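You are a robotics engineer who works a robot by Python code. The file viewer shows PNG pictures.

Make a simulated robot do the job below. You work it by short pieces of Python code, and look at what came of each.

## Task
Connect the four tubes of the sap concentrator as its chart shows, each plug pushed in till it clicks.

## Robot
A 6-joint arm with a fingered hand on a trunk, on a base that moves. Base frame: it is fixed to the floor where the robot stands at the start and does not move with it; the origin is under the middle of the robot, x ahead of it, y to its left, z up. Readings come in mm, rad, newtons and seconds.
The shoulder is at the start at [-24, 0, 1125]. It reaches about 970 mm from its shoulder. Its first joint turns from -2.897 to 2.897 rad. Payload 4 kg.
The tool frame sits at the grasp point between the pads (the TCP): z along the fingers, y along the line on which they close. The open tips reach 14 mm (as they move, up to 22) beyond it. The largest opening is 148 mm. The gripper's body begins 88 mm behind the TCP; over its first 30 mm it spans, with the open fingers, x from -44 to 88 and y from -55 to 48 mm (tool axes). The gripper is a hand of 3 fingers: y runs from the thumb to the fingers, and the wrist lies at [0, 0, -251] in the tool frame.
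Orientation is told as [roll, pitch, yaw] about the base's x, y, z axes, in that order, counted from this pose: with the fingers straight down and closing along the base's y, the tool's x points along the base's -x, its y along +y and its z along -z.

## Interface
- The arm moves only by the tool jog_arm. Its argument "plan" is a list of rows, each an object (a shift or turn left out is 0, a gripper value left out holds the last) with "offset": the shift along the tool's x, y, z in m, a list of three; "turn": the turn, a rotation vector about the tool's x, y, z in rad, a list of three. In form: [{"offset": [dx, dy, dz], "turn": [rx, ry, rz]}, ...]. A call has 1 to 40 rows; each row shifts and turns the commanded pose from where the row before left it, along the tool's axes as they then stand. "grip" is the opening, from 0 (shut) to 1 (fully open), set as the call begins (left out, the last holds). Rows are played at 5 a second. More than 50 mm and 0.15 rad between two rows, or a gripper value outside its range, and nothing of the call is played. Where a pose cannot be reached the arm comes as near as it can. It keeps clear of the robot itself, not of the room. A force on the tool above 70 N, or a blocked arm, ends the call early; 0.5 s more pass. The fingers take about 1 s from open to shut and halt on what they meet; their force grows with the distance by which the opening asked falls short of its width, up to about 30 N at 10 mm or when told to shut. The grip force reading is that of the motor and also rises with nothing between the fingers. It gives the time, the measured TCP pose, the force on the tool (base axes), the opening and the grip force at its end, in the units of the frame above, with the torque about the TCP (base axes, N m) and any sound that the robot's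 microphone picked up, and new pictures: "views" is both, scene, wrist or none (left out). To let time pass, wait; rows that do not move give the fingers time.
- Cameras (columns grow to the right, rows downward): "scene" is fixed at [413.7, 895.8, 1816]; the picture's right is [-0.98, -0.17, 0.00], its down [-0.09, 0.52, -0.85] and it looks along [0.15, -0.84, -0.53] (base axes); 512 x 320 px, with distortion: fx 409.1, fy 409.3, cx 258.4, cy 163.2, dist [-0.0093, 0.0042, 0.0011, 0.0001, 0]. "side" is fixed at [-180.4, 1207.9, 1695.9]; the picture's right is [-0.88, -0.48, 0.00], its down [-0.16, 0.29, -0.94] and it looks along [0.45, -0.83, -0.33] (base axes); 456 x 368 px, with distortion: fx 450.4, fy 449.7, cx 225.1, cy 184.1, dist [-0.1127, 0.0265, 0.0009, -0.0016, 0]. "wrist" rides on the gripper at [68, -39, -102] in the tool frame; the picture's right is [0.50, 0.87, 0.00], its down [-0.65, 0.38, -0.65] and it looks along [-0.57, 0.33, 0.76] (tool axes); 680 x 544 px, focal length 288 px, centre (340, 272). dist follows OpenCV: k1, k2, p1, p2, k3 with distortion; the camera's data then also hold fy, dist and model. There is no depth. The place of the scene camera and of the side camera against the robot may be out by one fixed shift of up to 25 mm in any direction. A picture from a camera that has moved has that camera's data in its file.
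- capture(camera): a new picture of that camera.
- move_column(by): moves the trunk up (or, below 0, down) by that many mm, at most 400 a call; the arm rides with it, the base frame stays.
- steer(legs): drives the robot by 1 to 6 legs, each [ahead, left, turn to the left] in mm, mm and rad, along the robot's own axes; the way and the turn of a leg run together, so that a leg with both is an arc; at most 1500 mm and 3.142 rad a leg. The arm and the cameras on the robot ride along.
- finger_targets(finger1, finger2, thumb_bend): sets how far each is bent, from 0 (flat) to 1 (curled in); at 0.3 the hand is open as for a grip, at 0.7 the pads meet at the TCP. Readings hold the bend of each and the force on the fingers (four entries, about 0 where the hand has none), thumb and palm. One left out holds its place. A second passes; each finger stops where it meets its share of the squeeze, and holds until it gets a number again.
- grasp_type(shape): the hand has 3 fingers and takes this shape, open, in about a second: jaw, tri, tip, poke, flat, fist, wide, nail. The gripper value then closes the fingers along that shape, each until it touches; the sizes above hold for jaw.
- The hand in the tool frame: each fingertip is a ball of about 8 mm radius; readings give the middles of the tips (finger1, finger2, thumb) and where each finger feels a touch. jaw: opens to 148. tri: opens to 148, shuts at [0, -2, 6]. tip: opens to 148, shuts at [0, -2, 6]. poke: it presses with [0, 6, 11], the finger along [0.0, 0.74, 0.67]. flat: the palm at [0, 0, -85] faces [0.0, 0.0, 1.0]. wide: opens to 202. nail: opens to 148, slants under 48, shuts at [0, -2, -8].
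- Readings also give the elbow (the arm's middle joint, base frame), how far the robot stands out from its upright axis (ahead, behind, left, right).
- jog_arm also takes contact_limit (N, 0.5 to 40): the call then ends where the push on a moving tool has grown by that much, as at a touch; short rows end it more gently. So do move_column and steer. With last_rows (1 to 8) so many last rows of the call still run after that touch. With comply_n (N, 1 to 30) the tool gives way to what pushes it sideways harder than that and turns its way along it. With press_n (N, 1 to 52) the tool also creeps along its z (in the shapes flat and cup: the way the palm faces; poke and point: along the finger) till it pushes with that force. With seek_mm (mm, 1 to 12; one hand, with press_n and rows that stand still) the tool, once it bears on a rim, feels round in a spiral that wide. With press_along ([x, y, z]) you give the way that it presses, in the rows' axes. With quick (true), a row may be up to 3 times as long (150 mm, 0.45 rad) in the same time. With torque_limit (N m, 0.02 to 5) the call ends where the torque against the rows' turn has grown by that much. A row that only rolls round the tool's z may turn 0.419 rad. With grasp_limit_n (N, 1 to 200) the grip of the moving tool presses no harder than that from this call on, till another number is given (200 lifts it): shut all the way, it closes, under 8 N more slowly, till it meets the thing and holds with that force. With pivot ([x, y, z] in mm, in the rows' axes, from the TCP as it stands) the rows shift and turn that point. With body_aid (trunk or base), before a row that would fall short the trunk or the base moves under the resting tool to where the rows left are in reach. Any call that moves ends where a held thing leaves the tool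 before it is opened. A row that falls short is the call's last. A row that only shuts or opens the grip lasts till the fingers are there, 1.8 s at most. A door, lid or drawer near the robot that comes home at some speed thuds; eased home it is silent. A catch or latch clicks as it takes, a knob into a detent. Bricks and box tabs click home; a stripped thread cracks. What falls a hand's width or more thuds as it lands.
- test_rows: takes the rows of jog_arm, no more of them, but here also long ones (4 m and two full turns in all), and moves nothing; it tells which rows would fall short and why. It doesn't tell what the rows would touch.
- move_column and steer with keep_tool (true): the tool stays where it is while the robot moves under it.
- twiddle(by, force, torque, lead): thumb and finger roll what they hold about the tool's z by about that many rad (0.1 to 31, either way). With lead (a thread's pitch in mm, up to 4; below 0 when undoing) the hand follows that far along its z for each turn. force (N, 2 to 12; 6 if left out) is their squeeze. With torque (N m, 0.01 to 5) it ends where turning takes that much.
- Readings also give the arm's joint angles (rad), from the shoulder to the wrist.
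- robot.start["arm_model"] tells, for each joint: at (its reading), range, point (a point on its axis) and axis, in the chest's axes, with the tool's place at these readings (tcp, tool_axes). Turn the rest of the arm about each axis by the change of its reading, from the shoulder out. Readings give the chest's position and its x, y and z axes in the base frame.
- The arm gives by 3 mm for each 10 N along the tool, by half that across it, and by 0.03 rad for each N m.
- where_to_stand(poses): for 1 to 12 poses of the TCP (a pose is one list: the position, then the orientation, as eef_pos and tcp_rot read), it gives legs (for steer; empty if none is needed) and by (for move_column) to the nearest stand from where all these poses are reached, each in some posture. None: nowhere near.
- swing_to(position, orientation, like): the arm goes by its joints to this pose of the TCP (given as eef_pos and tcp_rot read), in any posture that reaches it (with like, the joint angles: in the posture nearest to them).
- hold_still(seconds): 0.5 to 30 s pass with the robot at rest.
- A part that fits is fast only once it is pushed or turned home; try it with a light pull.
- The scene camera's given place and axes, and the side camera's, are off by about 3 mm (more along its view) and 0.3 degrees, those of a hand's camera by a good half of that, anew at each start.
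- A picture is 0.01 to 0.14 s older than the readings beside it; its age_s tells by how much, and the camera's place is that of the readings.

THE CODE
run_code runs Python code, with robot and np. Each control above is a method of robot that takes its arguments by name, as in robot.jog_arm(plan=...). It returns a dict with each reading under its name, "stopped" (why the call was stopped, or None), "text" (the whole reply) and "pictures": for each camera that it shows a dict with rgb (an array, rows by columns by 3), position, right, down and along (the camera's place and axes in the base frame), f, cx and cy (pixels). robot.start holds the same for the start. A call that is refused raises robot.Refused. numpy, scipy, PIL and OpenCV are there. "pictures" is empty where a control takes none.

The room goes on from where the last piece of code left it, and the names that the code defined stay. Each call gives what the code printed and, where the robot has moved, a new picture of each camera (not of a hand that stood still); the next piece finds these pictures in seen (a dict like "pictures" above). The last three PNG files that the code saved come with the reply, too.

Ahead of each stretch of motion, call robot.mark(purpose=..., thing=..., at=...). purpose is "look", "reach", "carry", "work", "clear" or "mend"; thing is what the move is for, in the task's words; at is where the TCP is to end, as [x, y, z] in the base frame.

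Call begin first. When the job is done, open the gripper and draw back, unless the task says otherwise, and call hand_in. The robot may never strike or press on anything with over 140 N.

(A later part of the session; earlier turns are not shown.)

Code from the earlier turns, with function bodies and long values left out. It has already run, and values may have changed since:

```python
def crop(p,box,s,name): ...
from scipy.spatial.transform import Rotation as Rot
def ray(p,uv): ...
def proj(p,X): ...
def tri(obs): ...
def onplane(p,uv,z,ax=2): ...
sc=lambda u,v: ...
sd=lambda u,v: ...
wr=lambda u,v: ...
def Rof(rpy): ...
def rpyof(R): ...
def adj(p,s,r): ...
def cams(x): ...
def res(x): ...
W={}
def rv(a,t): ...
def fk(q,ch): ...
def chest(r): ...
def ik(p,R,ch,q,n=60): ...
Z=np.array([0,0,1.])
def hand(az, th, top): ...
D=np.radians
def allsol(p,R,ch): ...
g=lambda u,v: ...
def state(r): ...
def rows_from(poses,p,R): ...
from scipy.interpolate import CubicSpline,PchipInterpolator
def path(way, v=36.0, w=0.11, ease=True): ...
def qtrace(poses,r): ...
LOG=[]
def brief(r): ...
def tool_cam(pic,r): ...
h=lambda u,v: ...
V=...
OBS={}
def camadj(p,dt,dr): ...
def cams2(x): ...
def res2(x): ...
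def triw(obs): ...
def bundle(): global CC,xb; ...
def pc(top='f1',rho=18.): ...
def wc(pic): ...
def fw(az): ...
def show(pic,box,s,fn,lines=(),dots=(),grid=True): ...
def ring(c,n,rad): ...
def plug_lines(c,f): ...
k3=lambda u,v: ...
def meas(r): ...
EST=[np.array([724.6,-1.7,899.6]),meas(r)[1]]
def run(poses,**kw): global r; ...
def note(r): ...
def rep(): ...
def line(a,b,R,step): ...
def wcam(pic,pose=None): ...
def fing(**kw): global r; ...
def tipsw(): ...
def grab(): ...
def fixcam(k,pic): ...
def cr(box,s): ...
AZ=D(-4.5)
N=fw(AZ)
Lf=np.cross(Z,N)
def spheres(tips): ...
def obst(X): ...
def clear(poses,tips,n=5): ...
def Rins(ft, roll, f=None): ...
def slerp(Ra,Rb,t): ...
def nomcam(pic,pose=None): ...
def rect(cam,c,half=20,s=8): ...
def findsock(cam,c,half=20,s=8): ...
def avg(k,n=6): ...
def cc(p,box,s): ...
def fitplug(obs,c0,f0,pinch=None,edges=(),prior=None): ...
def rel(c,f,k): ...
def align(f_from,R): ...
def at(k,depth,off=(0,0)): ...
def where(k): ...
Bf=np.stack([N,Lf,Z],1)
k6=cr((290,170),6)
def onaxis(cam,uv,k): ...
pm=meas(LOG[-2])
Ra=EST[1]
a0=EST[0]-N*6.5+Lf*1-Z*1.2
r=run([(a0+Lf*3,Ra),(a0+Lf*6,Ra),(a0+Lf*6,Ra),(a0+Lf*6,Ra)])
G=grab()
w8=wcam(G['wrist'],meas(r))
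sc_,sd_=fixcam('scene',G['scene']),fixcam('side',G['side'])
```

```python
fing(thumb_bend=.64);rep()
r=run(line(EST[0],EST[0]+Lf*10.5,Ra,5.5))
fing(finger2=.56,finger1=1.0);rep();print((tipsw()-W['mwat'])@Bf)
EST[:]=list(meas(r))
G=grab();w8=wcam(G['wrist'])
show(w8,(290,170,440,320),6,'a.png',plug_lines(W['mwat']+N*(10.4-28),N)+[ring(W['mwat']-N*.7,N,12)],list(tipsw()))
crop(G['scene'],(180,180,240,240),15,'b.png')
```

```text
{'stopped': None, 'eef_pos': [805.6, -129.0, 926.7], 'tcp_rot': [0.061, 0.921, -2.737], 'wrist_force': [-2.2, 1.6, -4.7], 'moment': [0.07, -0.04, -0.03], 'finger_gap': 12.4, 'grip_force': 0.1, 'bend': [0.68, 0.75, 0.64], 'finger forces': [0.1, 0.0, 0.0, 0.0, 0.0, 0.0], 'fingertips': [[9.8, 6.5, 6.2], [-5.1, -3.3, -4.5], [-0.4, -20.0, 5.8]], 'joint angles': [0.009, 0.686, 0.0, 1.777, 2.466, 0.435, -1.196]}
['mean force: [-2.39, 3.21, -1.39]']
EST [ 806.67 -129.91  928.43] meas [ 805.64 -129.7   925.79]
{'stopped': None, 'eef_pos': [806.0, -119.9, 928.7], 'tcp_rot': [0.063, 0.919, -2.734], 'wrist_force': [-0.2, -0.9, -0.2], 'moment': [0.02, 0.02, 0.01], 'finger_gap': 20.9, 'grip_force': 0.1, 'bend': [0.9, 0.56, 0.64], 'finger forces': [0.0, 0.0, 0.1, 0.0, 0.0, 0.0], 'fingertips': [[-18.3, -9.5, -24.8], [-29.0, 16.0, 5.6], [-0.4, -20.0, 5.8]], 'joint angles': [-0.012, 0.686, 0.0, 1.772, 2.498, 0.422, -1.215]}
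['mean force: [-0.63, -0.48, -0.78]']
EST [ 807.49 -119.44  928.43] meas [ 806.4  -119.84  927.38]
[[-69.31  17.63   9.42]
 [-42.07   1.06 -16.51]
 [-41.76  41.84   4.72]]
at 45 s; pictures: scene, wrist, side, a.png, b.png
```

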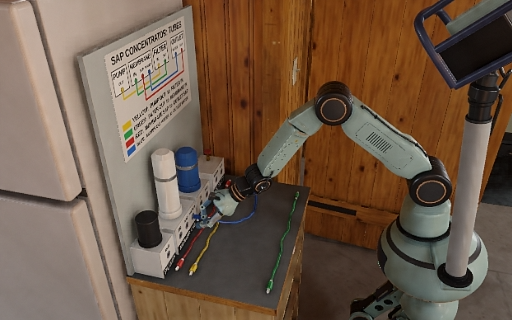

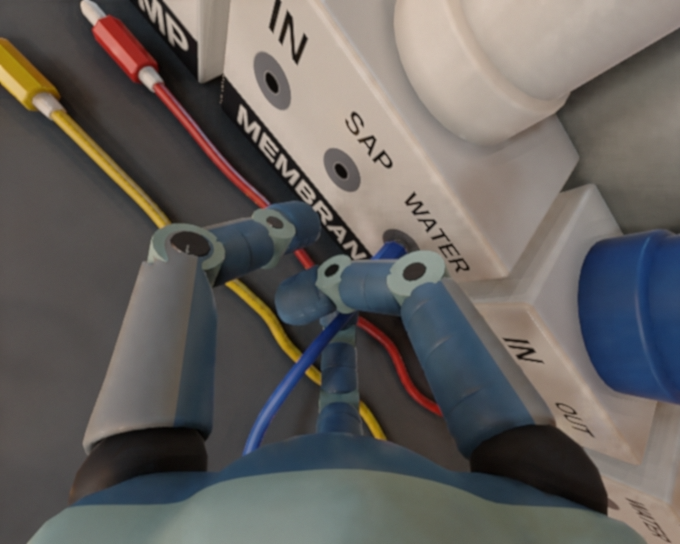

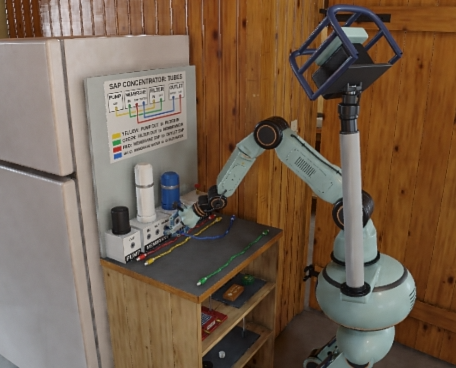

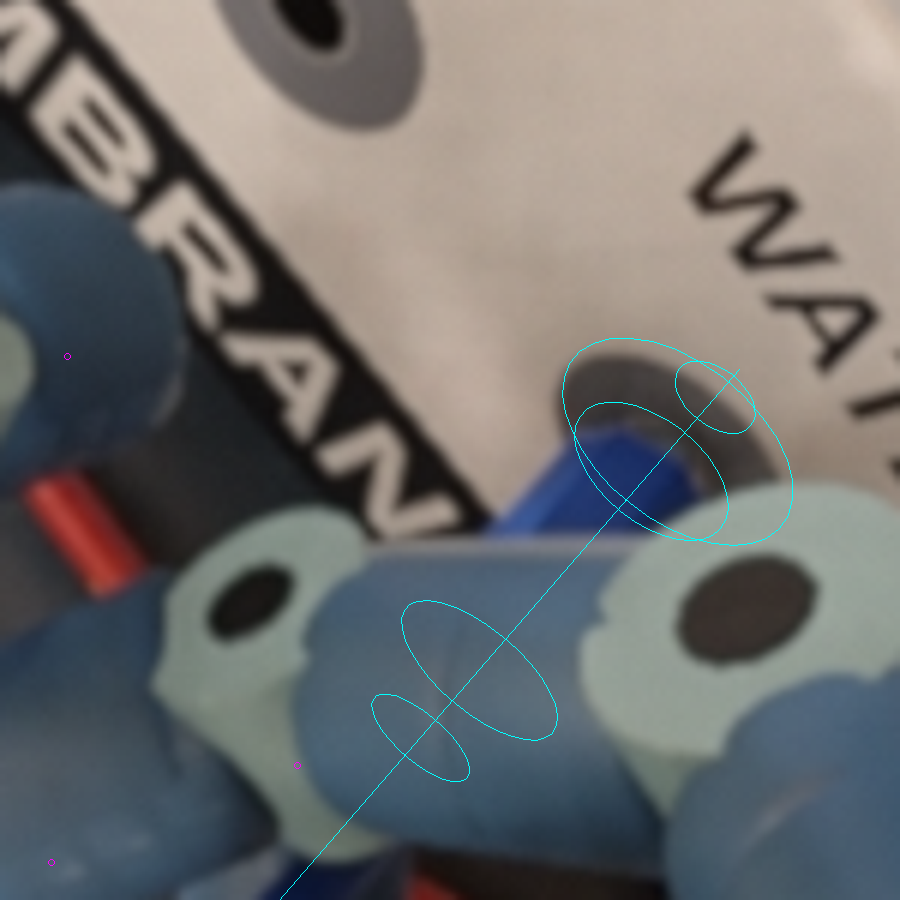

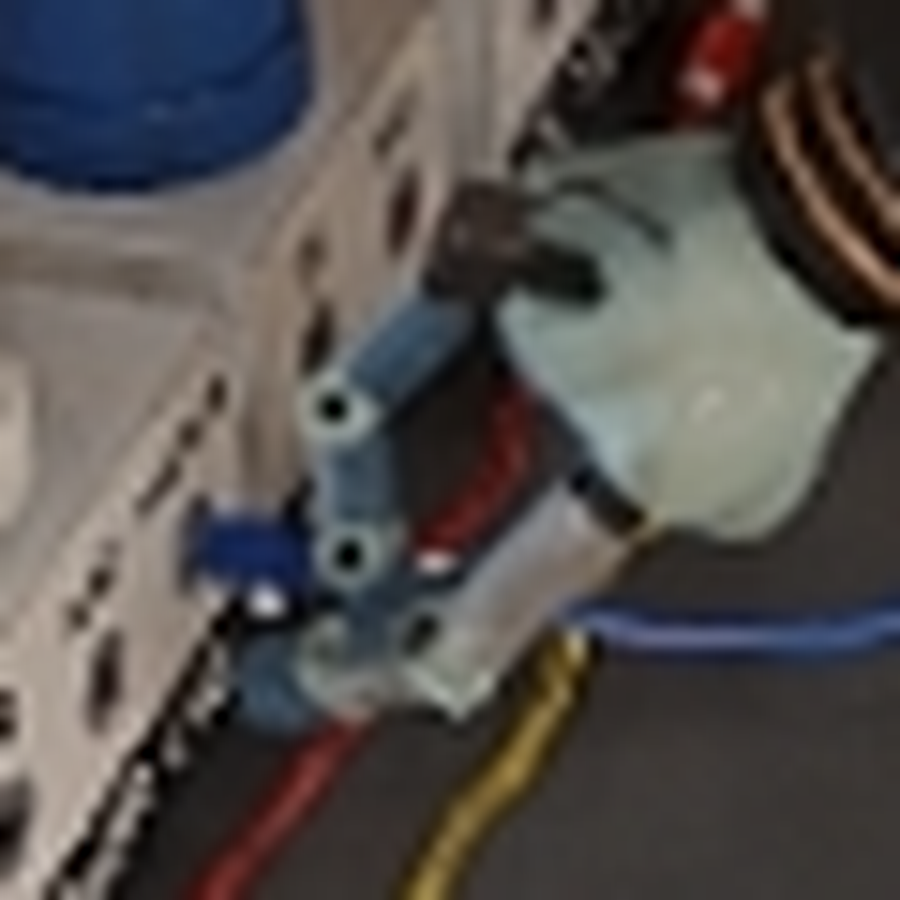

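```python
for k in('min','msap'):
    X,o,i=findsock(w8,W[k]);print(k,(X-W[k])@Bf,i)
M_=np.array([-10.2,7.4,5.4]);CH=np.array([-20.2,13.8,10.3]);CH/=np.linalg.norm(CH)
Ra=EST[1]
a0=W['mwat']+Bf@[-24,.8,-1.2]-Ra@M_+Ra@CH*1.
print(a0,EST[0],clear([(a0+N*9,Ra)],[[-18.3,-9.5,-24.8],[-20,14,10],[0,0,0]]))
r=run(path([tuple(EST),(a0-N*5+Lf*3,Ra),(a0,Ra)],v=7,ease=False))
fing(thumb_bend=.745,finger2=.67);rep();print((tipsw()-W['mwat'])@Bf, np.array(r['wrist_force'])@Bf)
G=grab();crop(G['wrist'],(290,190,420,320),7,'a.png')
```

```text
min [-0.    0.05 -3.12] (63, array([-0.05,  3.12, 12.11]), np.float64(0.06))
msap [-0.   -0.7  -3.17] (63, array([ 0.7 ,  3.17, 12.21]), np.float64(0.05))
[ 817.13 -134.61  927.13] [ 806.4  -119.84  927.38] [('box', (5.0, 'f2tip')), ('white', (28.2, 'thtip')), ('table', (37.0, 'f2dip')), ('blue', (63.6, 'f2dip')), ('board', (113.0, 'f2tip'))]
{'stopped': None, 'eef_pos': [817.4, -129.9, 927.2], 'tcp_rot': [0.063, 0.923, -2.73], 'wrist_force': [-0.2, 6.6, 0.7], 'moment': [0.05, -0.03, 0.01], 'finger_gap': 32.0, 'grip_force': 8.2, 'bend': [1.0, 0.61, 0.74], 'finger forces': [0.0, 5.9, 0.0, 0.1, 11.2, 0.0], 'fingertips': [[-17.6, -11.3, -44.4], [-20.0, 10.9, 9.8], [0.1, 2.5, -4.0]], 'joint angles': [0.014, 0.703, 0.0, 1.731, 2.412, 0.419, -1.145]}
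['mean force: [-0.82, 3.8, 0.31]', 'touch: [-, [-17.1, 12.9, 3.5], [-4.6, 6.5, 3.5]]']
EST [ 817.25 -134.31  927.28] meas [ 817.58 -130.66  927.93]
[[-72.04   3.18  22.14]
 [-24.21  -0.32 -11.56]
 [-27.18   8.59  12.46]] [-0.72  6.56  0.7 ]
at 47 s; pictures: scene, wrist, side, a.png
```

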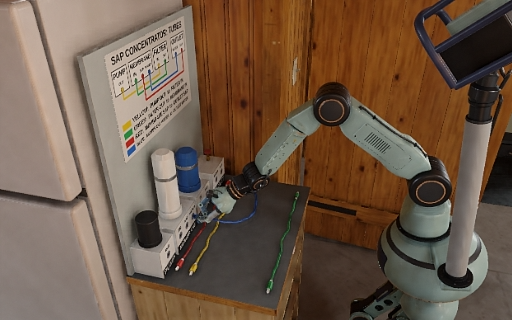

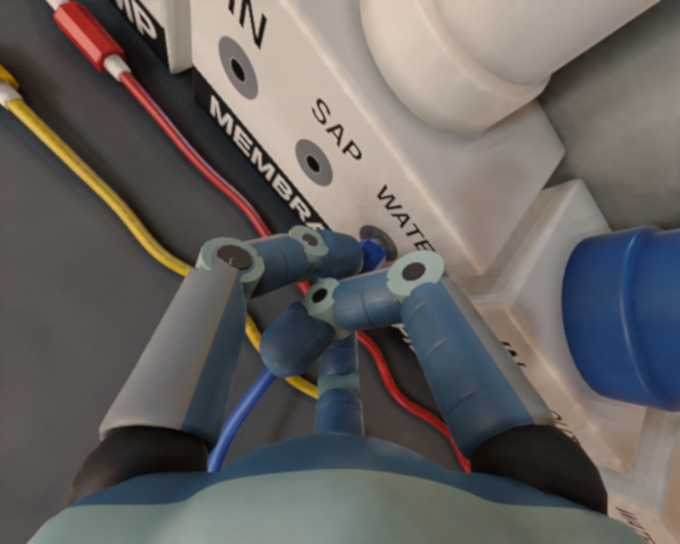

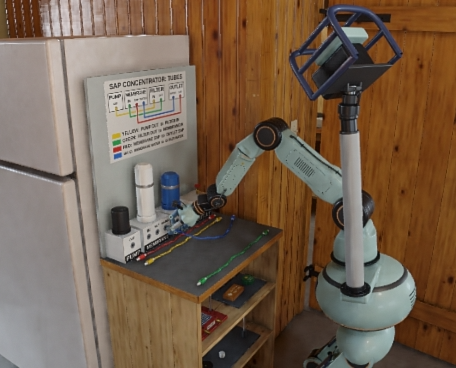

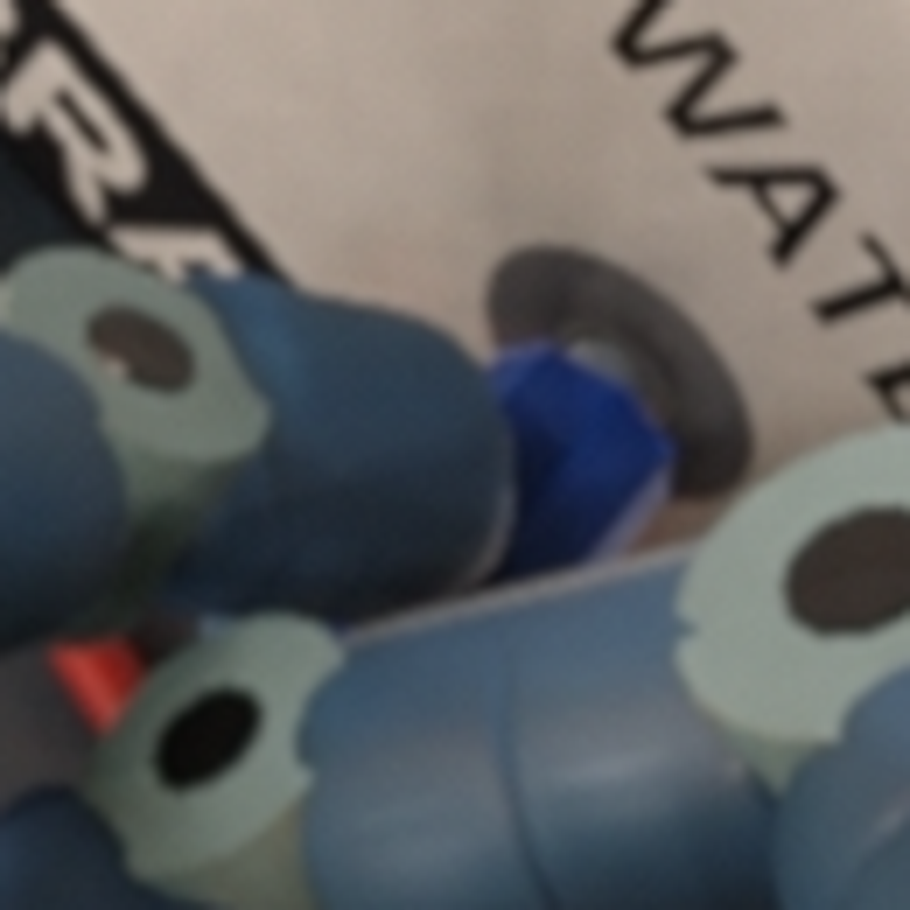

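```python
fing(finger2=.78);rep();print((tipsw()-W['mwat'])@Bf, np.array(r['wrist_force'])@Bf)
if r['finger forces'][1]>7:
    a0=EST[0].copy();robot.mark(purpose="work",thing="blue plug into MEMBRANE WATER",at=list(map(float,a0+N*5)))
    b0=a0+N*16+Lf*2
    r=run(line(a0,b0,Ra,1.8)+[(b0,Ra)]*2,contact_limit=28);rep();print((tipsw()-W['mwat'])@Bf, np.array(r['wrist_force'])@Bf)
G=grab();crop(G['wrist'],(290,190,420,320),7,'a.png')
```

```text
{'stopped': None, 'eef_pos': [817.7, -130.0, 926.8], 'tcp_rot': [0.063, 0.923, -2.73], 'wrist_force': [-0.3, 7.8, 0.2], 'moment': [0.05, 0.01, 0.01], 'finger_gap': 31.7, 'grip_force': 12.2, 'bend': [1.0, 0.62, 0.73], 'finger forces': [0.0, 9.2, 0.0, 0.1, 15.9, 0.0], 'fingertips': [[-17.6, -11.3, -44.4], [-19.0, 8.4, 9.6], [-0.3, 2.2, -4.4]], 'joint angles': [0.014, 0.705, 0.0, 1.73, 2.412, 0.419, -1.143]}
['mean force: [-0.75, 6.23, 0.04]', 'touch: [-, [-17.0, 11.6, 2.9], [-5.2, 5.1, 2.0]]']
EST [ 817.25 -134.31  927.28] meas [ 817.82 -130.71  927.15]
[[-71.79   3.17  21.4 ]
 [-24.66   2.15 -11.53]
 [-27.56   8.59  11.59]] [-0.91  7.75  0.2 ]
{'stopped': None, 'eef_pos': [830.6, -128.4, 926.0], 'tcp_rot': [0.058, 0.919, -2.737], 'wrist_force': [-11.0, 11.6, 0.1], 'moment': [0.15, -0.05, -0.11], 'finger_gap': 30.7, 'grip_force': 10.1, 'bend': [1.0, 0.66, 0.74], 'finger forces': [0.0, 8.4, 0.0, 0.0, 13.0, 0.1], 'fingertips': [[-17.6, -11.3, -44.4], [-15.7, 3.5, 6.5], [0.1, 4.4, -5.9]], 'joint angles': [0.009, 0.731, 0.0, 1.672, 2.363, 0.391, -1.086]}
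['mean force: [-10.38, 10.79, -0.08]', 'touch: [-, [-19.7, 9.4, -5.3], [-4.5, 7.9, 0.2]]']
EST [ 830.79 -128.41  926.21] meas [ 830.79 -128.41  926.21]
[[-59.     6.54  20.65]
 [-14.58   9.85  -8.14]
 [-14.76   9.55  11.96]] [-11.88  10.7    0.1 ]
at 50 s; pictures: scene, wrist, side, a.png
```

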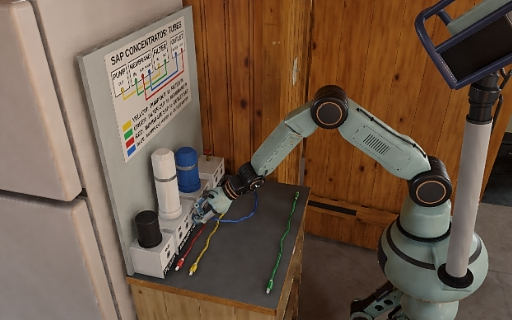

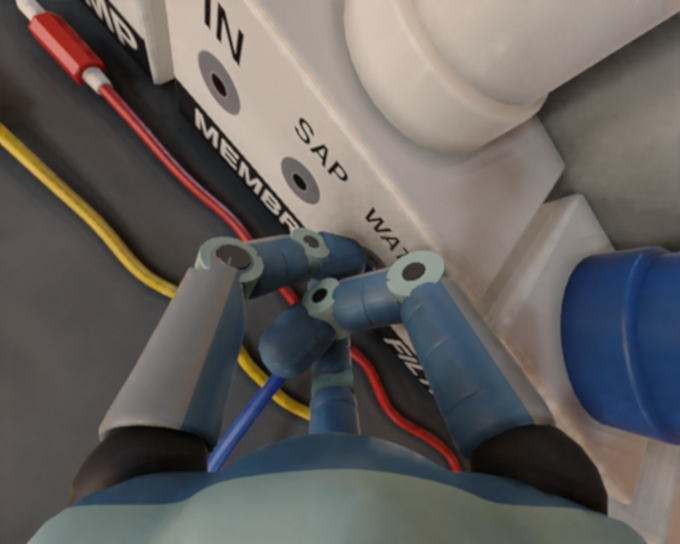

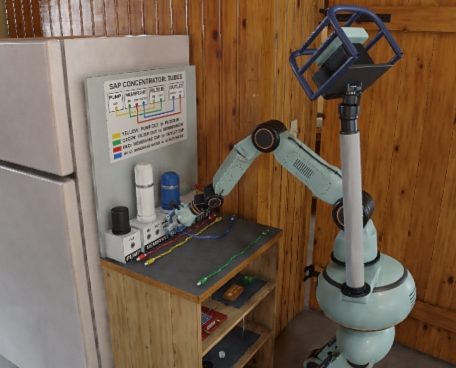

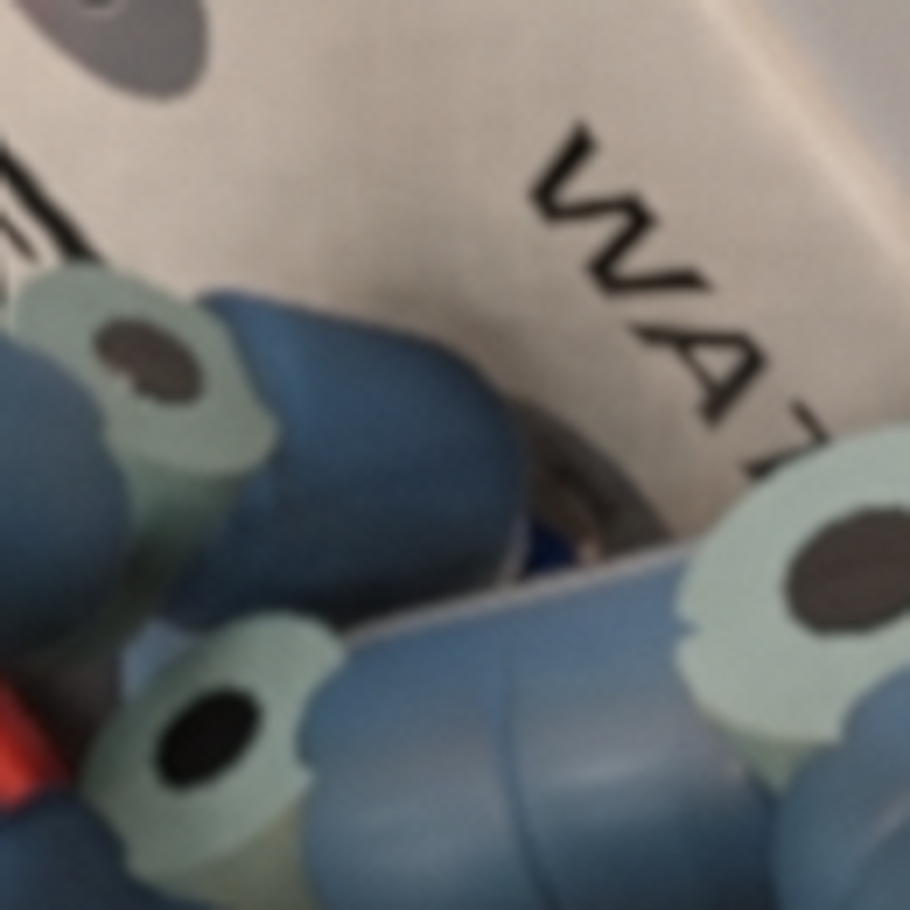

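```python
EST[:]=[b0.copy(),Ra]
robot.mark(purpose="mend",thing="blue plug in MEMBRANE WATER",at=[780,-135,950])
fing(finger2=.56,thumb_bend=.62);rep()
p1=EST[0]-N*55+Z*30+Lf*5
r=run(path([tuple(EST),(EST[0]-N*12+Z*4+Lf*5,Ra),(p1,Ra)],v=16));rep()
G=grab();w8=wcam(G['wrist'])
for k in('min','msap','mwat'):
    X,o,i=findsock(w8,W[k]);print(k,None if X is None else (X-W[k])@Bf,i)
show(w8,(300,130,450,280),6,'a.png',plug_lines(W['mwat']+N*(10.4-28),N)+[ring(W['mwat']-N*.7,N,12)])
```

```text
{'stopped': None, 'eef_pos': [835.2, -132.6, 927.8], 'tcp_rot': [0.065, 0.923, -2.733], 'wrist_force': [-0.4, 0.6, -0.5], 'moment': [0.01, 0.0, 0.04], 'finger_gap': 34.7, 'grip_force': 0.1, 'bend': [1.0, 0.52, 0.63], 'finger forces': [0.0, 0.0, 0.0, 0.0, 0.1, 0.1], 'fingertips': [[-17.6, -11.3, -44.4], [-37.9, 16.5, 8.1], [0.0, -16.3, 1.2]], 'joint angles': [0.014, 0.731, 0.0, 1.663, 2.349, 0.387, -1.075]}
['mean force: [-2.85, 3.03, -0.28]']
EST [ 833.36 -133.57  927.28] meas [ 835.   -132.53  927.3 ]
{'stopped': None, 'eef_pos': [778.4, -122.1, 958.8], 'tcp_rot': [0.065, 0.923, -2.733], 'wrist_force': [-0.6, -0.2, 0.2], 'moment': [-0.03, -0.01, -0.02], 'finger_gap': 33.4, 'grip_force': 0.1, 'bend': [1.0, 0.56, 0.63], 'finger forces': [0.0, 0.0, 0.0, 0.1, 0.0, 0.0], 'fingertips': [[-17.6, -11.3, -44.4], [-29.4, 16.7, 6.5], [0.2, -15.0, -1.1]], 'joint angles': [-0.005, 0.576, 0.0, 1.885, 2.491, 0.429, -1.213]}
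[]
EST [ 779.04 -123.71  957.5 ] meas [ 779.34 -122.39  958.01]
min [ 0.   -0.4  -2.93] (67, array([ 0.4 ,  2.93, 12.  ]), np.float64(0.07))
msap [ 0.   -0.7  -2.88] (70, array([ 0.7 ,  2.88, 12.01]), np.float64(0.07))
mwat [-0.   -1.06 -2.95] (52, array([ 1.06,  2.95, 11.98]), np.float64(0.11))
at 54 s; pictures: scene, wrist, side, a.png
```

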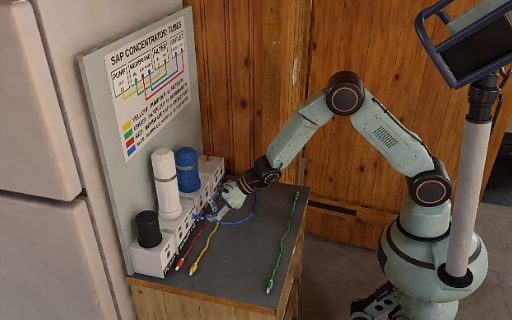

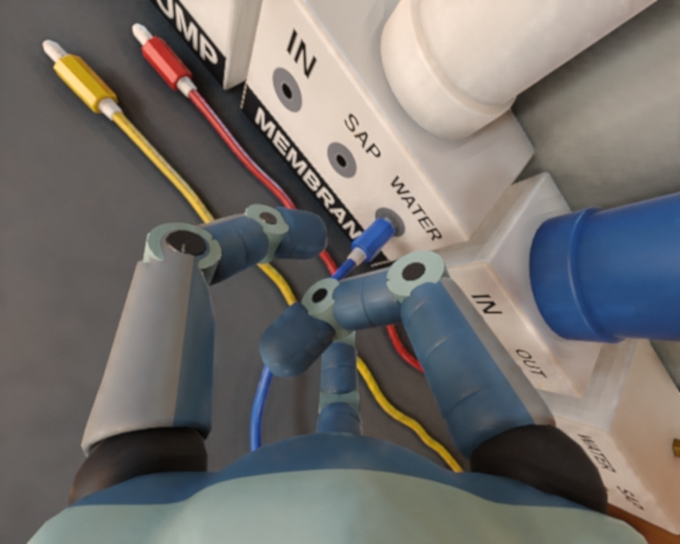

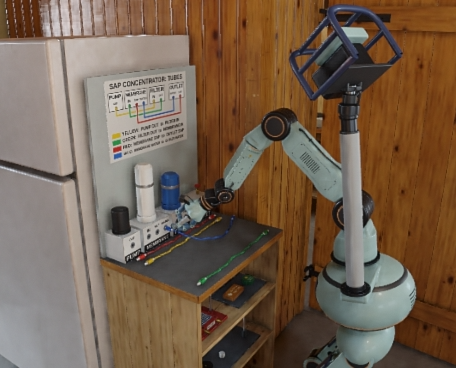

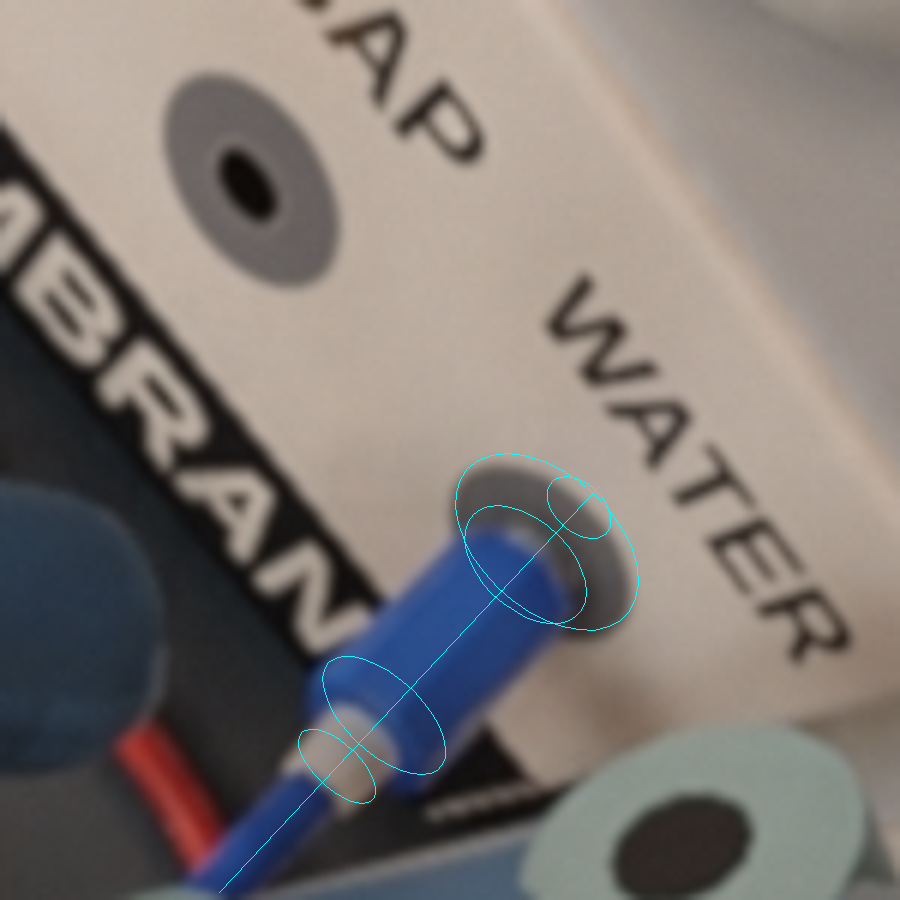

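```python
def addview(nm,pic,keys,pose=None):
    cam=wcam(pic,pose);ok=0
    for k in keys:
        try:X,o,i=findsock(cam,W[k])
        except Exception as e:continue
        if X is not None and i[0]>=36 and i[2]<.15:OBS[k].append((nm,tuple(proj(cam,X)[0])));ok+=1;print(k,(X-W[k])@Bf,i)
    if ok:V[nm]=(nomcam(pic,pose),'wrist')
addview('w9',G['wrist'],('min','msap','mwat'))
Rc=hand(AZ,D(76),'f1');pp=W['mwat']-N*66+Z*30
p,R,q,ch=state(r)
sol=allsol(pp,Rc,ch);print(sol)
qt=[s_ for s_ in sol if s_[4]<0][0]
tp=[[22,13,5],[-22,13,5],[0,-25,6]]
js=[fk(q+(qt-q)*t,ch)[:2] for t in np.linspace(0,1,16)[1:]]
print(np.array([j[0] for j in js])[::2]);print(clear(js,tp))
print(robot.test_rows(plan=rows_from(js,*EST))['text'])
pf=W['mwat']-N*24-Rc@[0,0,6];print(allsol(pf,Rc,ch),clear([(pf,Rc)],tp))
```

```text
min [ 0.   -0.4  -2.93] (67, array([ 0.4 ,  2.93, 12.  ]), np.float64(0.07))
msap [ 0.   -0.7  -2.88] (70, array([ 0.7 ,  2.88, 12.01]), np.float64(0.07))
mwat [-0.   -1.06 -2.95] (52, array([ 1.06,  2.95, 11.98]), np.float64(0.11))
[array([-0.16,  0.75,  2.02,  0.26, -1.09,  0.96]), array([-0.16,  0.75,  2.02, -2.88,  1.09, -2.18])]
[[ 755.49 -121.39  924.6 ]
 [ 710.28 -139.33  873.87]
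 [ 681.42 -175.04  845.86]
 [ 676.09 -213.06  840.65]
 [ 693.56 -237.23  854.45]
 [ 725.4  -235.15  881.13]
 [ 757.9  -201.48  914.1 ]
 [ 776.11 -139.54  948.06]]
[('table', (-42.2, 'thtip')), ('box', (46.4, 'f1tip')), ('white', (66.0, 'f1tip')), ('blue', (70.4, 'f1tip')), ('board', (154.0, 'f1tip'))]
every row is in reach
fingertips at the last pose, as now bent (base frame): [[728.0, -135.0, 939.0], [776.0, -169.0, 931.0], [775.0, -126.0, 942.0]]
[array([-0.14,  0.85,  1.87,  0.25, -1.05,  0.96]), array([-0.14,  0.85,  1.87, -2.9 ,  1.05, -2.18])] [('box', (9.8, 'f1tip')), ('table', (31.4, 'thpip')), ('white', (31.6, 'thtip')), ('blue', (62.8, 'f2tip')), ('board', (117.8, 'f1tip'))]
at 54 s; pictures: scene, wrist, side
```

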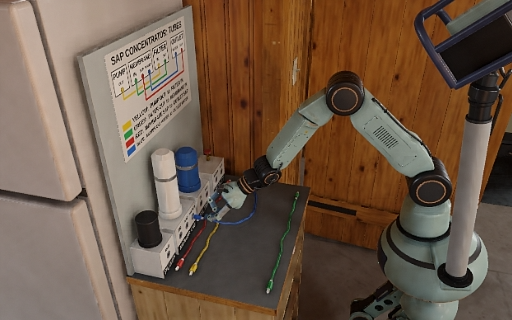

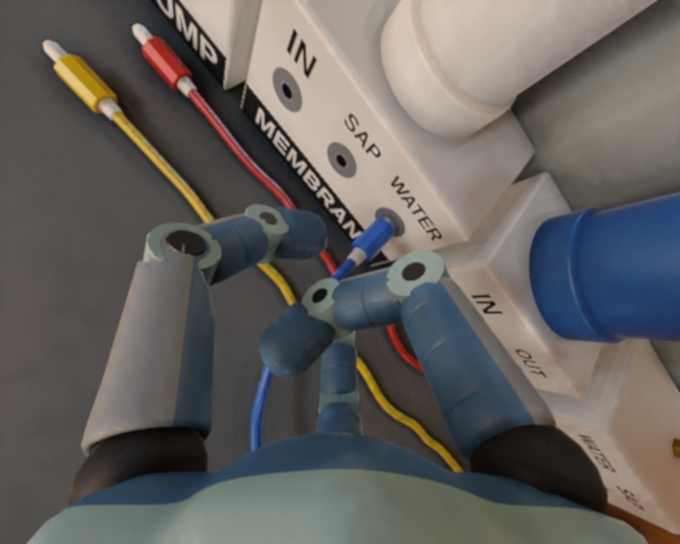

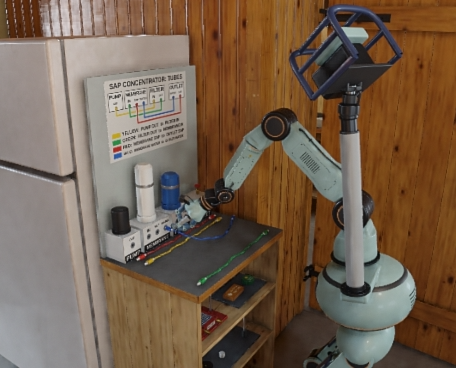

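```python
def ikpos(pt,wq,q,ch):
    q=q.copy();q[3:]=wq
    for _ in range(30):
        t,Rt,ps,axs=fk(q,ch);e=pt-t
        if np.linalg.norm(e)<.02:break
        q[:3]+=np.linalg.solve(np.cross(axs[:3],t-ps[:3]).T,e)
    return q
def dense_to_rows(dense,v=34.,w=.125,jmax=.22):
    # dense: list of (p,R,q); picks rows with eased ends
    c=[0]
    for a,b in zip(dense,dense[1:]):
        c.append(c[-1]+max(np.linalg.norm(b[0]-a[0])/v,Rot.from_matrix(a[1].T@b[1]).magnitude()/w,np.abs(b[2]-a[2]).max()/jmax)+1e-9)
    c=np.array(c);n=int(np.ceil(c[-1]))+2;wt=np.ones(n);wt[0]=wt[-1]=.35;wt[1]=wt[-2]=.72
    idx=np.interp(np.cumsum(wt)/wt.sum()*c[-1],c,np.arange(len(c)))
    out=[]
    for x in idx:
        i=min(int(x),len(c)-2);t=x-i;out.append((dense[i][0]*(1-t)+dense[i+1][0]*t,slerp(dense[i][1],dense[i+1][1],t)))
    return out
q,_=ik(*EST,ch,q)
tt=[0,.3,.45,.6,1]
j5=PchipInterpolator(tt,[q[3],1.5,1.3,1.15,qt[3]]);j6=PchipInterpolator(tt,[q[4],.2,0,-.22,qt[4]])
pth=PchipInterpolator([0,.45,1],[EST[0],(EST[0]+pp)/2+[-12,0,22],pp])
dense=[];qq=q.copy()
for t in np.linspace(0,1,200):
    s57=(q[3]+q[5])*(1-t)+(qt[3]+qt[5])*t
    qq=ikpos(pth(t),[j5(t),j6(t),s57-j5(t)],qq,ch);dense.append((*fk(qq,ch)[:2],qq.copy()))
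ps=dense_to_rows(dense);print(len(ps),clear(ps,tp));print(qtrace(ps,r)[:,:6])
print(robot.test_rows(plan=rows_from(ps,*EST))['text'])
r=run(ps,grip=.24);rep()
```

```text
15 [('box', (35.7, 'f1tip')), ('white', (51.0, 'f1tip')), ('table', (60.0, 'thpip')), ('blue', (86.6, 'f1pip')), ('board', (143.0, 'f1tip'))]
[[ 0.    0.57  1.88  2.41  0.42 -1.14]
 [ 0.02  0.56  1.87  2.26  0.41 -0.99]
 [ 0.03  0.55  1.84  2.05  0.37 -0.78]
 [ 0.02  0.54  1.82  1.84  0.33 -0.58]
 [ 0.01  0.52  1.8   1.64  0.26 -0.37]
 [-0.03  0.5   1.8   1.43  0.15 -0.17]
 [-0.09  0.49  1.82  1.44  0.   -0.19]
 [-0.14  0.5   1.84  1.2  -0.15  0.05]
 [-0.18  0.51  1.87  1.07 -0.32  0.17]
 [-0.21  0.55  1.9   0.92 -0.48  0.32]
 [-0.23  0.59  1.94  0.75 -0.65  0.48]
 [-0.22  0.64  1.98  0.58 -0.81  0.65]
 [-0.19  0.69  2.01  0.41 -0.96  0.81]
 [-0.17  0.73  2.02  0.31 -1.05  0.92]
 [-0.16  0.75  2.02  0.26 -1.09  0.96]]
every row is in reach
fingertips at the last pose, as now bent (base frame): [[728.0, -135.0, 939.0], [776.0, -169.0, 930.0], [775.0, -126.0, 942.0]]
{'stopped': None, 'eef_pos': [776.7, -138.4, 948.1], 'tcp_rot': [1.113, 0.999, -2.043], 'wrist_force': [0.2, -0.3, 0.2], 'moment': [-0.01, 0.01, 0.03], 'finger_gap': 36.2, 'grip_force': 0.0, 'bend': [0.61, 0.61, 0.6], 'finger forces': [0.1, 0.0, 0.0, 0.0, 0.0, 0.0], 'fingertips': [[22.1, 13.5, 5.9], [-21.8, 12.6, 6.3], [0.3, -26.1, 6.6]], 'joint angles': [-0.159, 0.749, 0.0, 2.014, 0.264, -1.093, 0.958]}
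[]
EST [ 776.35 -139.12  947.97] meas [ 776.95 -138.16  947.75]
at 57 s; pictures: scene, wrist, side
```

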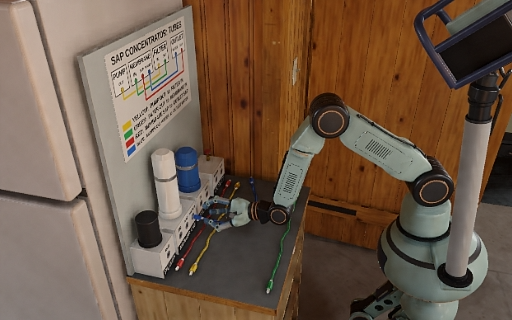

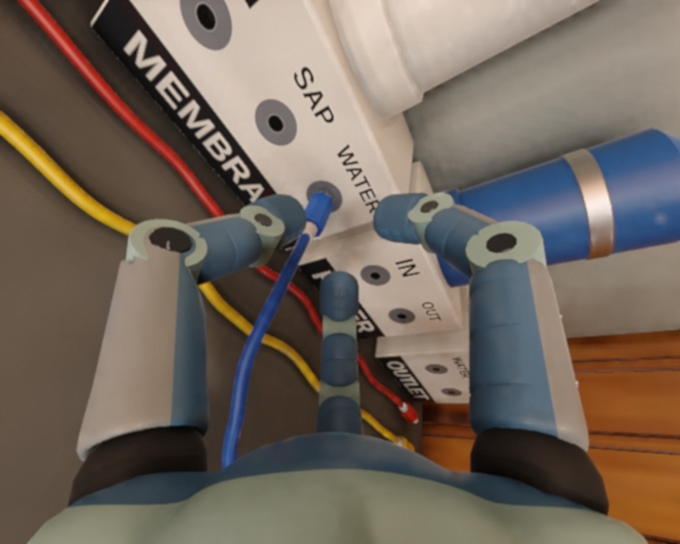

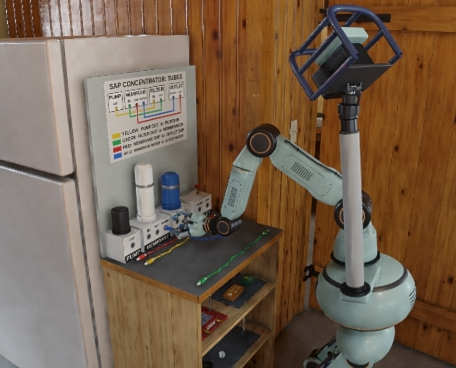

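```python
G=grab()
addview('w10',G['wrist'],('min','msap','mwat','fin','fout','owat','osap'))
bundle()
w8=wcam(G['wrist'])
show(w8,(270,150,390,270),8,'a.png',plug_lines(W['mwat']+N*(10-28),N)+[ring(W['mwat'],N,12)])
for k in('pump','min','msap','mwat','fin','fout','owat','osap'):print(k,(W[k]-W['mwat'])@Bf)
```

```text
min [ 0.   -1.05  0.02] (45, array([ 1.05, -0.02, 11.93]), np.float64(0.03))
msap [-0.   -0.94  0.4 ] (72, array([ 0.94, -0.4 , 12.  ]), np.float64(0.04))
mwat [-0.   -0.79  0.23] (51, array([ 0.79, -0.23, 11.94]), np.float64(0.08))
fin [-0.   -1.27 -0.16] (72, array([ 1.27,  0.16, 11.91]), np.float64(0.14))
shift [ 7.66  0.22 -6.68] mount [-1.26  0.19 -0.89 -2.33  3.34  0.83] views [[ 0.36  0.08  0.21  0.05  1.35 -0.56]
 [ 0.02  0.19 -0.1  -1.16  0.22  0.21]
 [-1.3  -0.28 -0.01  0.14 -1.38  0.39]
 [ 0.44  0.38  0.08 -0.04  0.46  0.08]
 [-0.04  0.3   0.3  -0.32 -0.01 -0.01]
 [ 0.5  -0.7  -0.49  0.76  0.42  0.12]
 [-0.2   0.07 -0.15 -0.   -0.21 -0.03]] cost 20.520542175451332 241
pump [855.56  45.62 919.77] [0.28 0.41 0.18]
min [848.58 -44.22 919.5 ] [0.3  0.15 0.37 0.43 0.23 0.22 0.03 0.17 0.12]
msap [844.85 -94.28 919.02] [0.34 0.09 0.53 0.28 0.08 0.09 0.14]
mwat [ 840.98 -144.47  918.71] [0.28 0.16 0.34 0.17 0.05 0.14 0.09]
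fin [ 834.44 -221.87  918.57] [0.31 0.39 0.09 0.05 0.04]
fout [ 830.17 -278.57  918.73] [0.37 0.2  0.26 0.12]
owat [ 821.77 -380.    919.1 ] [0.19 0.08 0.33 0.15]
osap [ 817.84 -440.12  918.01] [0.1  0.12 0.24 0.19]
gL [538.05  67.38 870.32] [0.37 0.31 0.15]
gR [ 505.36 -396.03  867.46] [0.44 0.56 0.32 0.25]
bL [722.33  10.71 869.73] [0.42 0.25 0.26 0.54 0.19 0.15]
bR [ 710.22 -456.14  864.81] [0.18 0.23 0.26 0.12]
yL [781.73  40.87 868.36] [0.4  0.11 0.28 0.17 0.06]
yR [ 750.4  -422.68  866.15] [0.08 0.05 0.23 0.16]
rL [830.02  29.33 868.25] [0.14 0.3  0.5  0.18 0.44 0.49]
rR [ 790.21 -432.73  866.56] [0.21 0.06 0.26 0.11]
btip [723.39  33.8  868.7 ] [0.19 0.18]
rtip [834.84  55.4  866.22] [0.09 0.06]
pump [ -0.38 190.65   1.06]
min [ -0.29 100.53   0.79]
msap [-0.08 50.34  0.32]
mwat [0. 0. 0.]
fin [ -0.44 -77.67  -0.13]
fout [  -0.26 -134.54    0.02]
owat [  -0.67 -236.32    0.39]
osap [   0.13 -296.56   -0.7 ]
at 57 s; pictures: a.png
```

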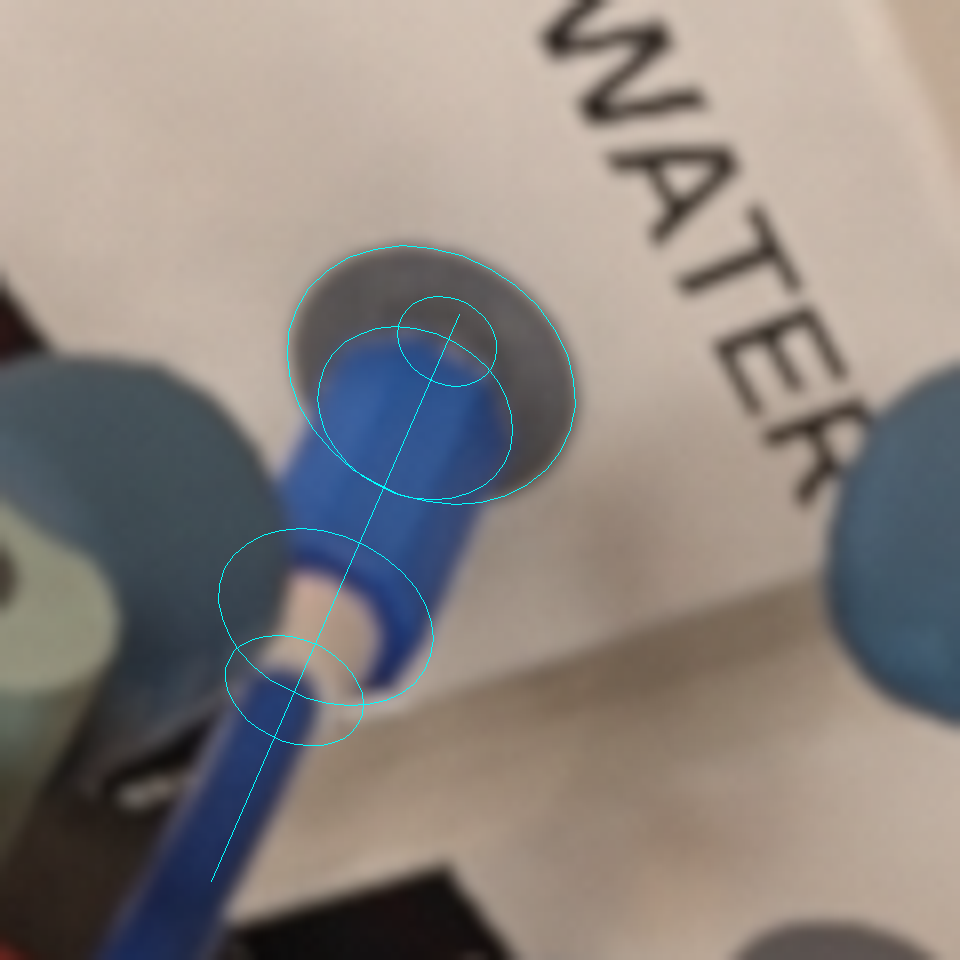

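```python
Rc=hand(AZ,D(80),'f1')
def cpose(k,along,R=None): 
    R=Rc if R is None else R
    return W[k]+N*along-R@[0,0,6]
pf=cpose('mwat',-24)
ps=path([tuple(EST),(pf-N*14+Z*8,Rc),(pf,Rc)],v=12,w=.05);print(clear(ps,tp))
r=run(ps)
r=run([(pf,Rc)]*4,grip=0.);rep();print((tipsw()-W['mwat'])@Bf, np.array(r['wrist_force'])@Bf)
G=grab();crop(G['wrist'],(290,190,420,320),7,'a.png')
```

```text
[('box', (11.5, 'f1tip')), ('table', (28.7, 'thpip')), ('white', (31.6, 'thtip')), ('blue', (63.0, 'f2tip')), ('board', (119.5, 'f1tip'))]
{'stopped': None, 'eef_pos': [809.3, -143.3, 920.7], 'tcp_rot': [1.23, 1.02, -1.94], 'wrist_force': [1.0, -0.3, 0.2], 'moment': [-0.03, 0.0, 0.01], 'finger_gap': 11.9, 'grip_force': 30.1, 'bend': [0.67, 0.67, 0.67], 'finger forces': [4.5, 4.9, 0.0, 0.0, 5.0, 0.0], 'fingertips': [[12.6, 7.6, 5.8], [-12.5, 7.2, 6.2], [-0.2, -14.3, 6.1]], 'joint angles': [-0.138, 0.89, 0.0, 1.861, 0.237, -1.145, 0.965]}
['mean force: [-0.02, 0.02, -0.04]', 'touch: [[7.6, 3.9, 7.5], [-6.6, 3.4, 5.6], [-0.7, -8.4, 4.8]]']
EST [ 810.96 -142.39  919.76] meas [ 810.49 -143.    919.78]
[[-22.21  -1.17  14.54]
 [-25.65 -13.42  -7.1 ]
 [-25.81  11.35  -7.23]] [ 1.02 -0.22  0.2 ]
at 60 s; pictures: scene, wrist, side, a.png
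```

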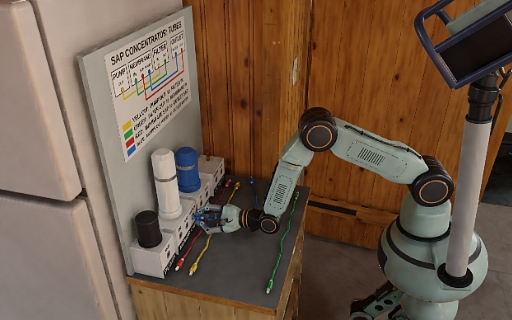

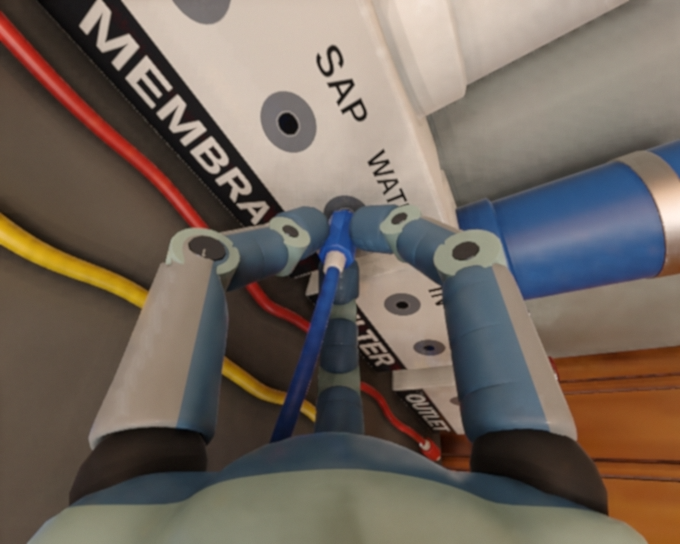

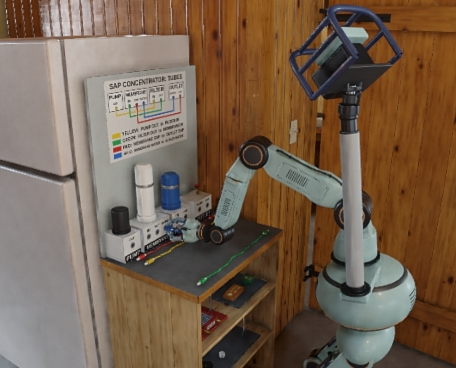

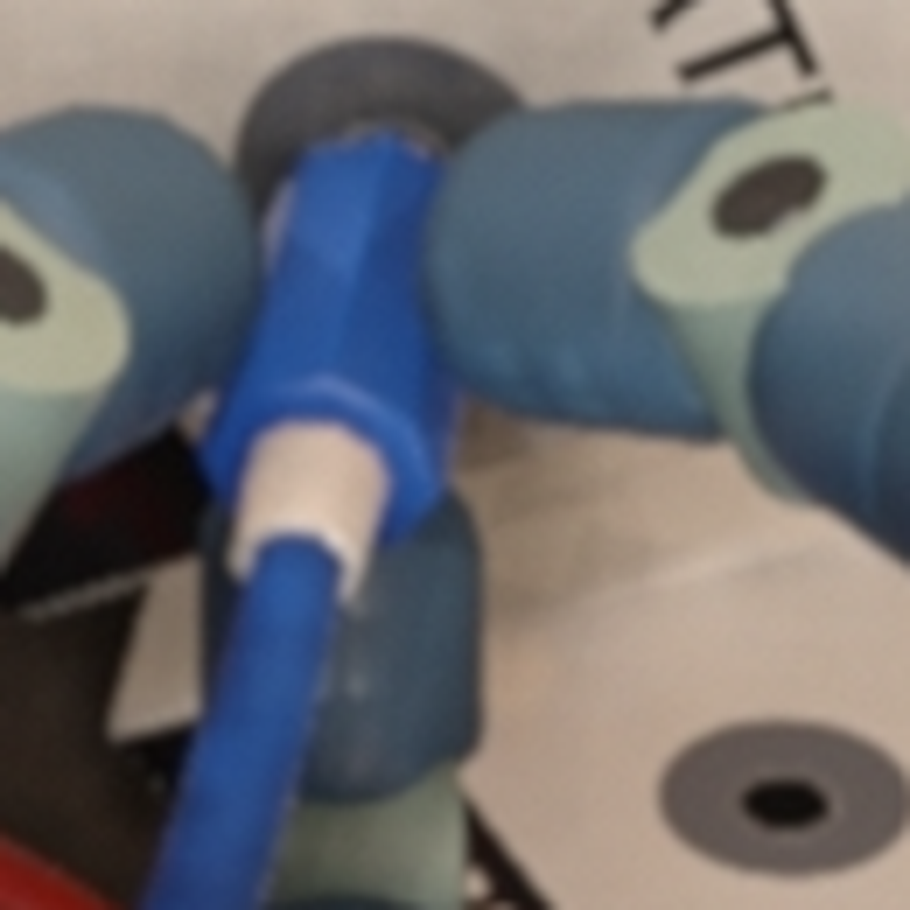

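```python
robot.mark(purpose="work",thing="blue plug into MEMBRANE WATER",at=list(map(float,pf+N*5)))
def st_(k): print((tipsw()-W[k])@Bf,'F',np.array(r['wrist_force'])@Bf, r['finger forces'],note(r))
cmd=pf.copy()
for d in(7,4,4,4):
    EST[:]=[cmd.copy(),Rc]
    r=run(line(cmd,cmd+N*d,Rc,1.8));cmd=cmd+N*d;st_('mwat')
    if 'click' in r['text'] or r['stopped']:break
G=grab();crop(G['wrist'],(290,190,420,320),7,'a.png')
```

```text
[[-21.08   0.13  13.6 ]
 [-24.08  -9.68  -6.63]
 [-24.04  10.49  -5.76]] F [-8.05  0.27 -0.1 ] [29.3, 28.2, 0.0, 0.1, 29.4, 0.0] ['touch: [[6.4, 4.7, 4.3], [-6.3, 4.9, 3.5], [-0.1, -7.0, 5.6]]']
[[-15.84  -0.66  13.42]
 [-18.83 -10.47  -6.81]
 [-18.78   9.71  -5.94]] F [-9.25  0.28  0.5 ] [30.4, 29.1, 0.0, 0.0, 30.0, 0.0] ['touch: [[6.7, 5.6, 5.2], [-7.1, 5.0, 4.5], [0.0, -6.9, 5.3]]', 'heard: snap']
[[-17.06  -0.17  13.49]
 [-18.64  -9.98  -5.58]
 [-19.11  10.6   -5.32]] F [-17.43   0.94   0.1 ] [32.1, 29.6, 0.1, 0.0, 30.4, 0.0] ['touch: [[7.1, 5.6, 4.7], [-6.6, 5.3, 4.5], [-0.2, -7.0, 3.7]]']
[[-14.94  -1.44  14.67]
 [-17.77 -10.05  -5.24]
 [-17.     9.3   -4.16]] F [-24.12   1.91   1.8 ] [34.3, 30.7, 0.0, 0.1, 33.7, 0.1] ['touch: [[6.8, 4.9, 4.6], [-6.3, 4.0, 4.3], [-0.6, -6.8, 4.1]]']
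at 64 s; pictures: scene, wrist, side, a.png
```

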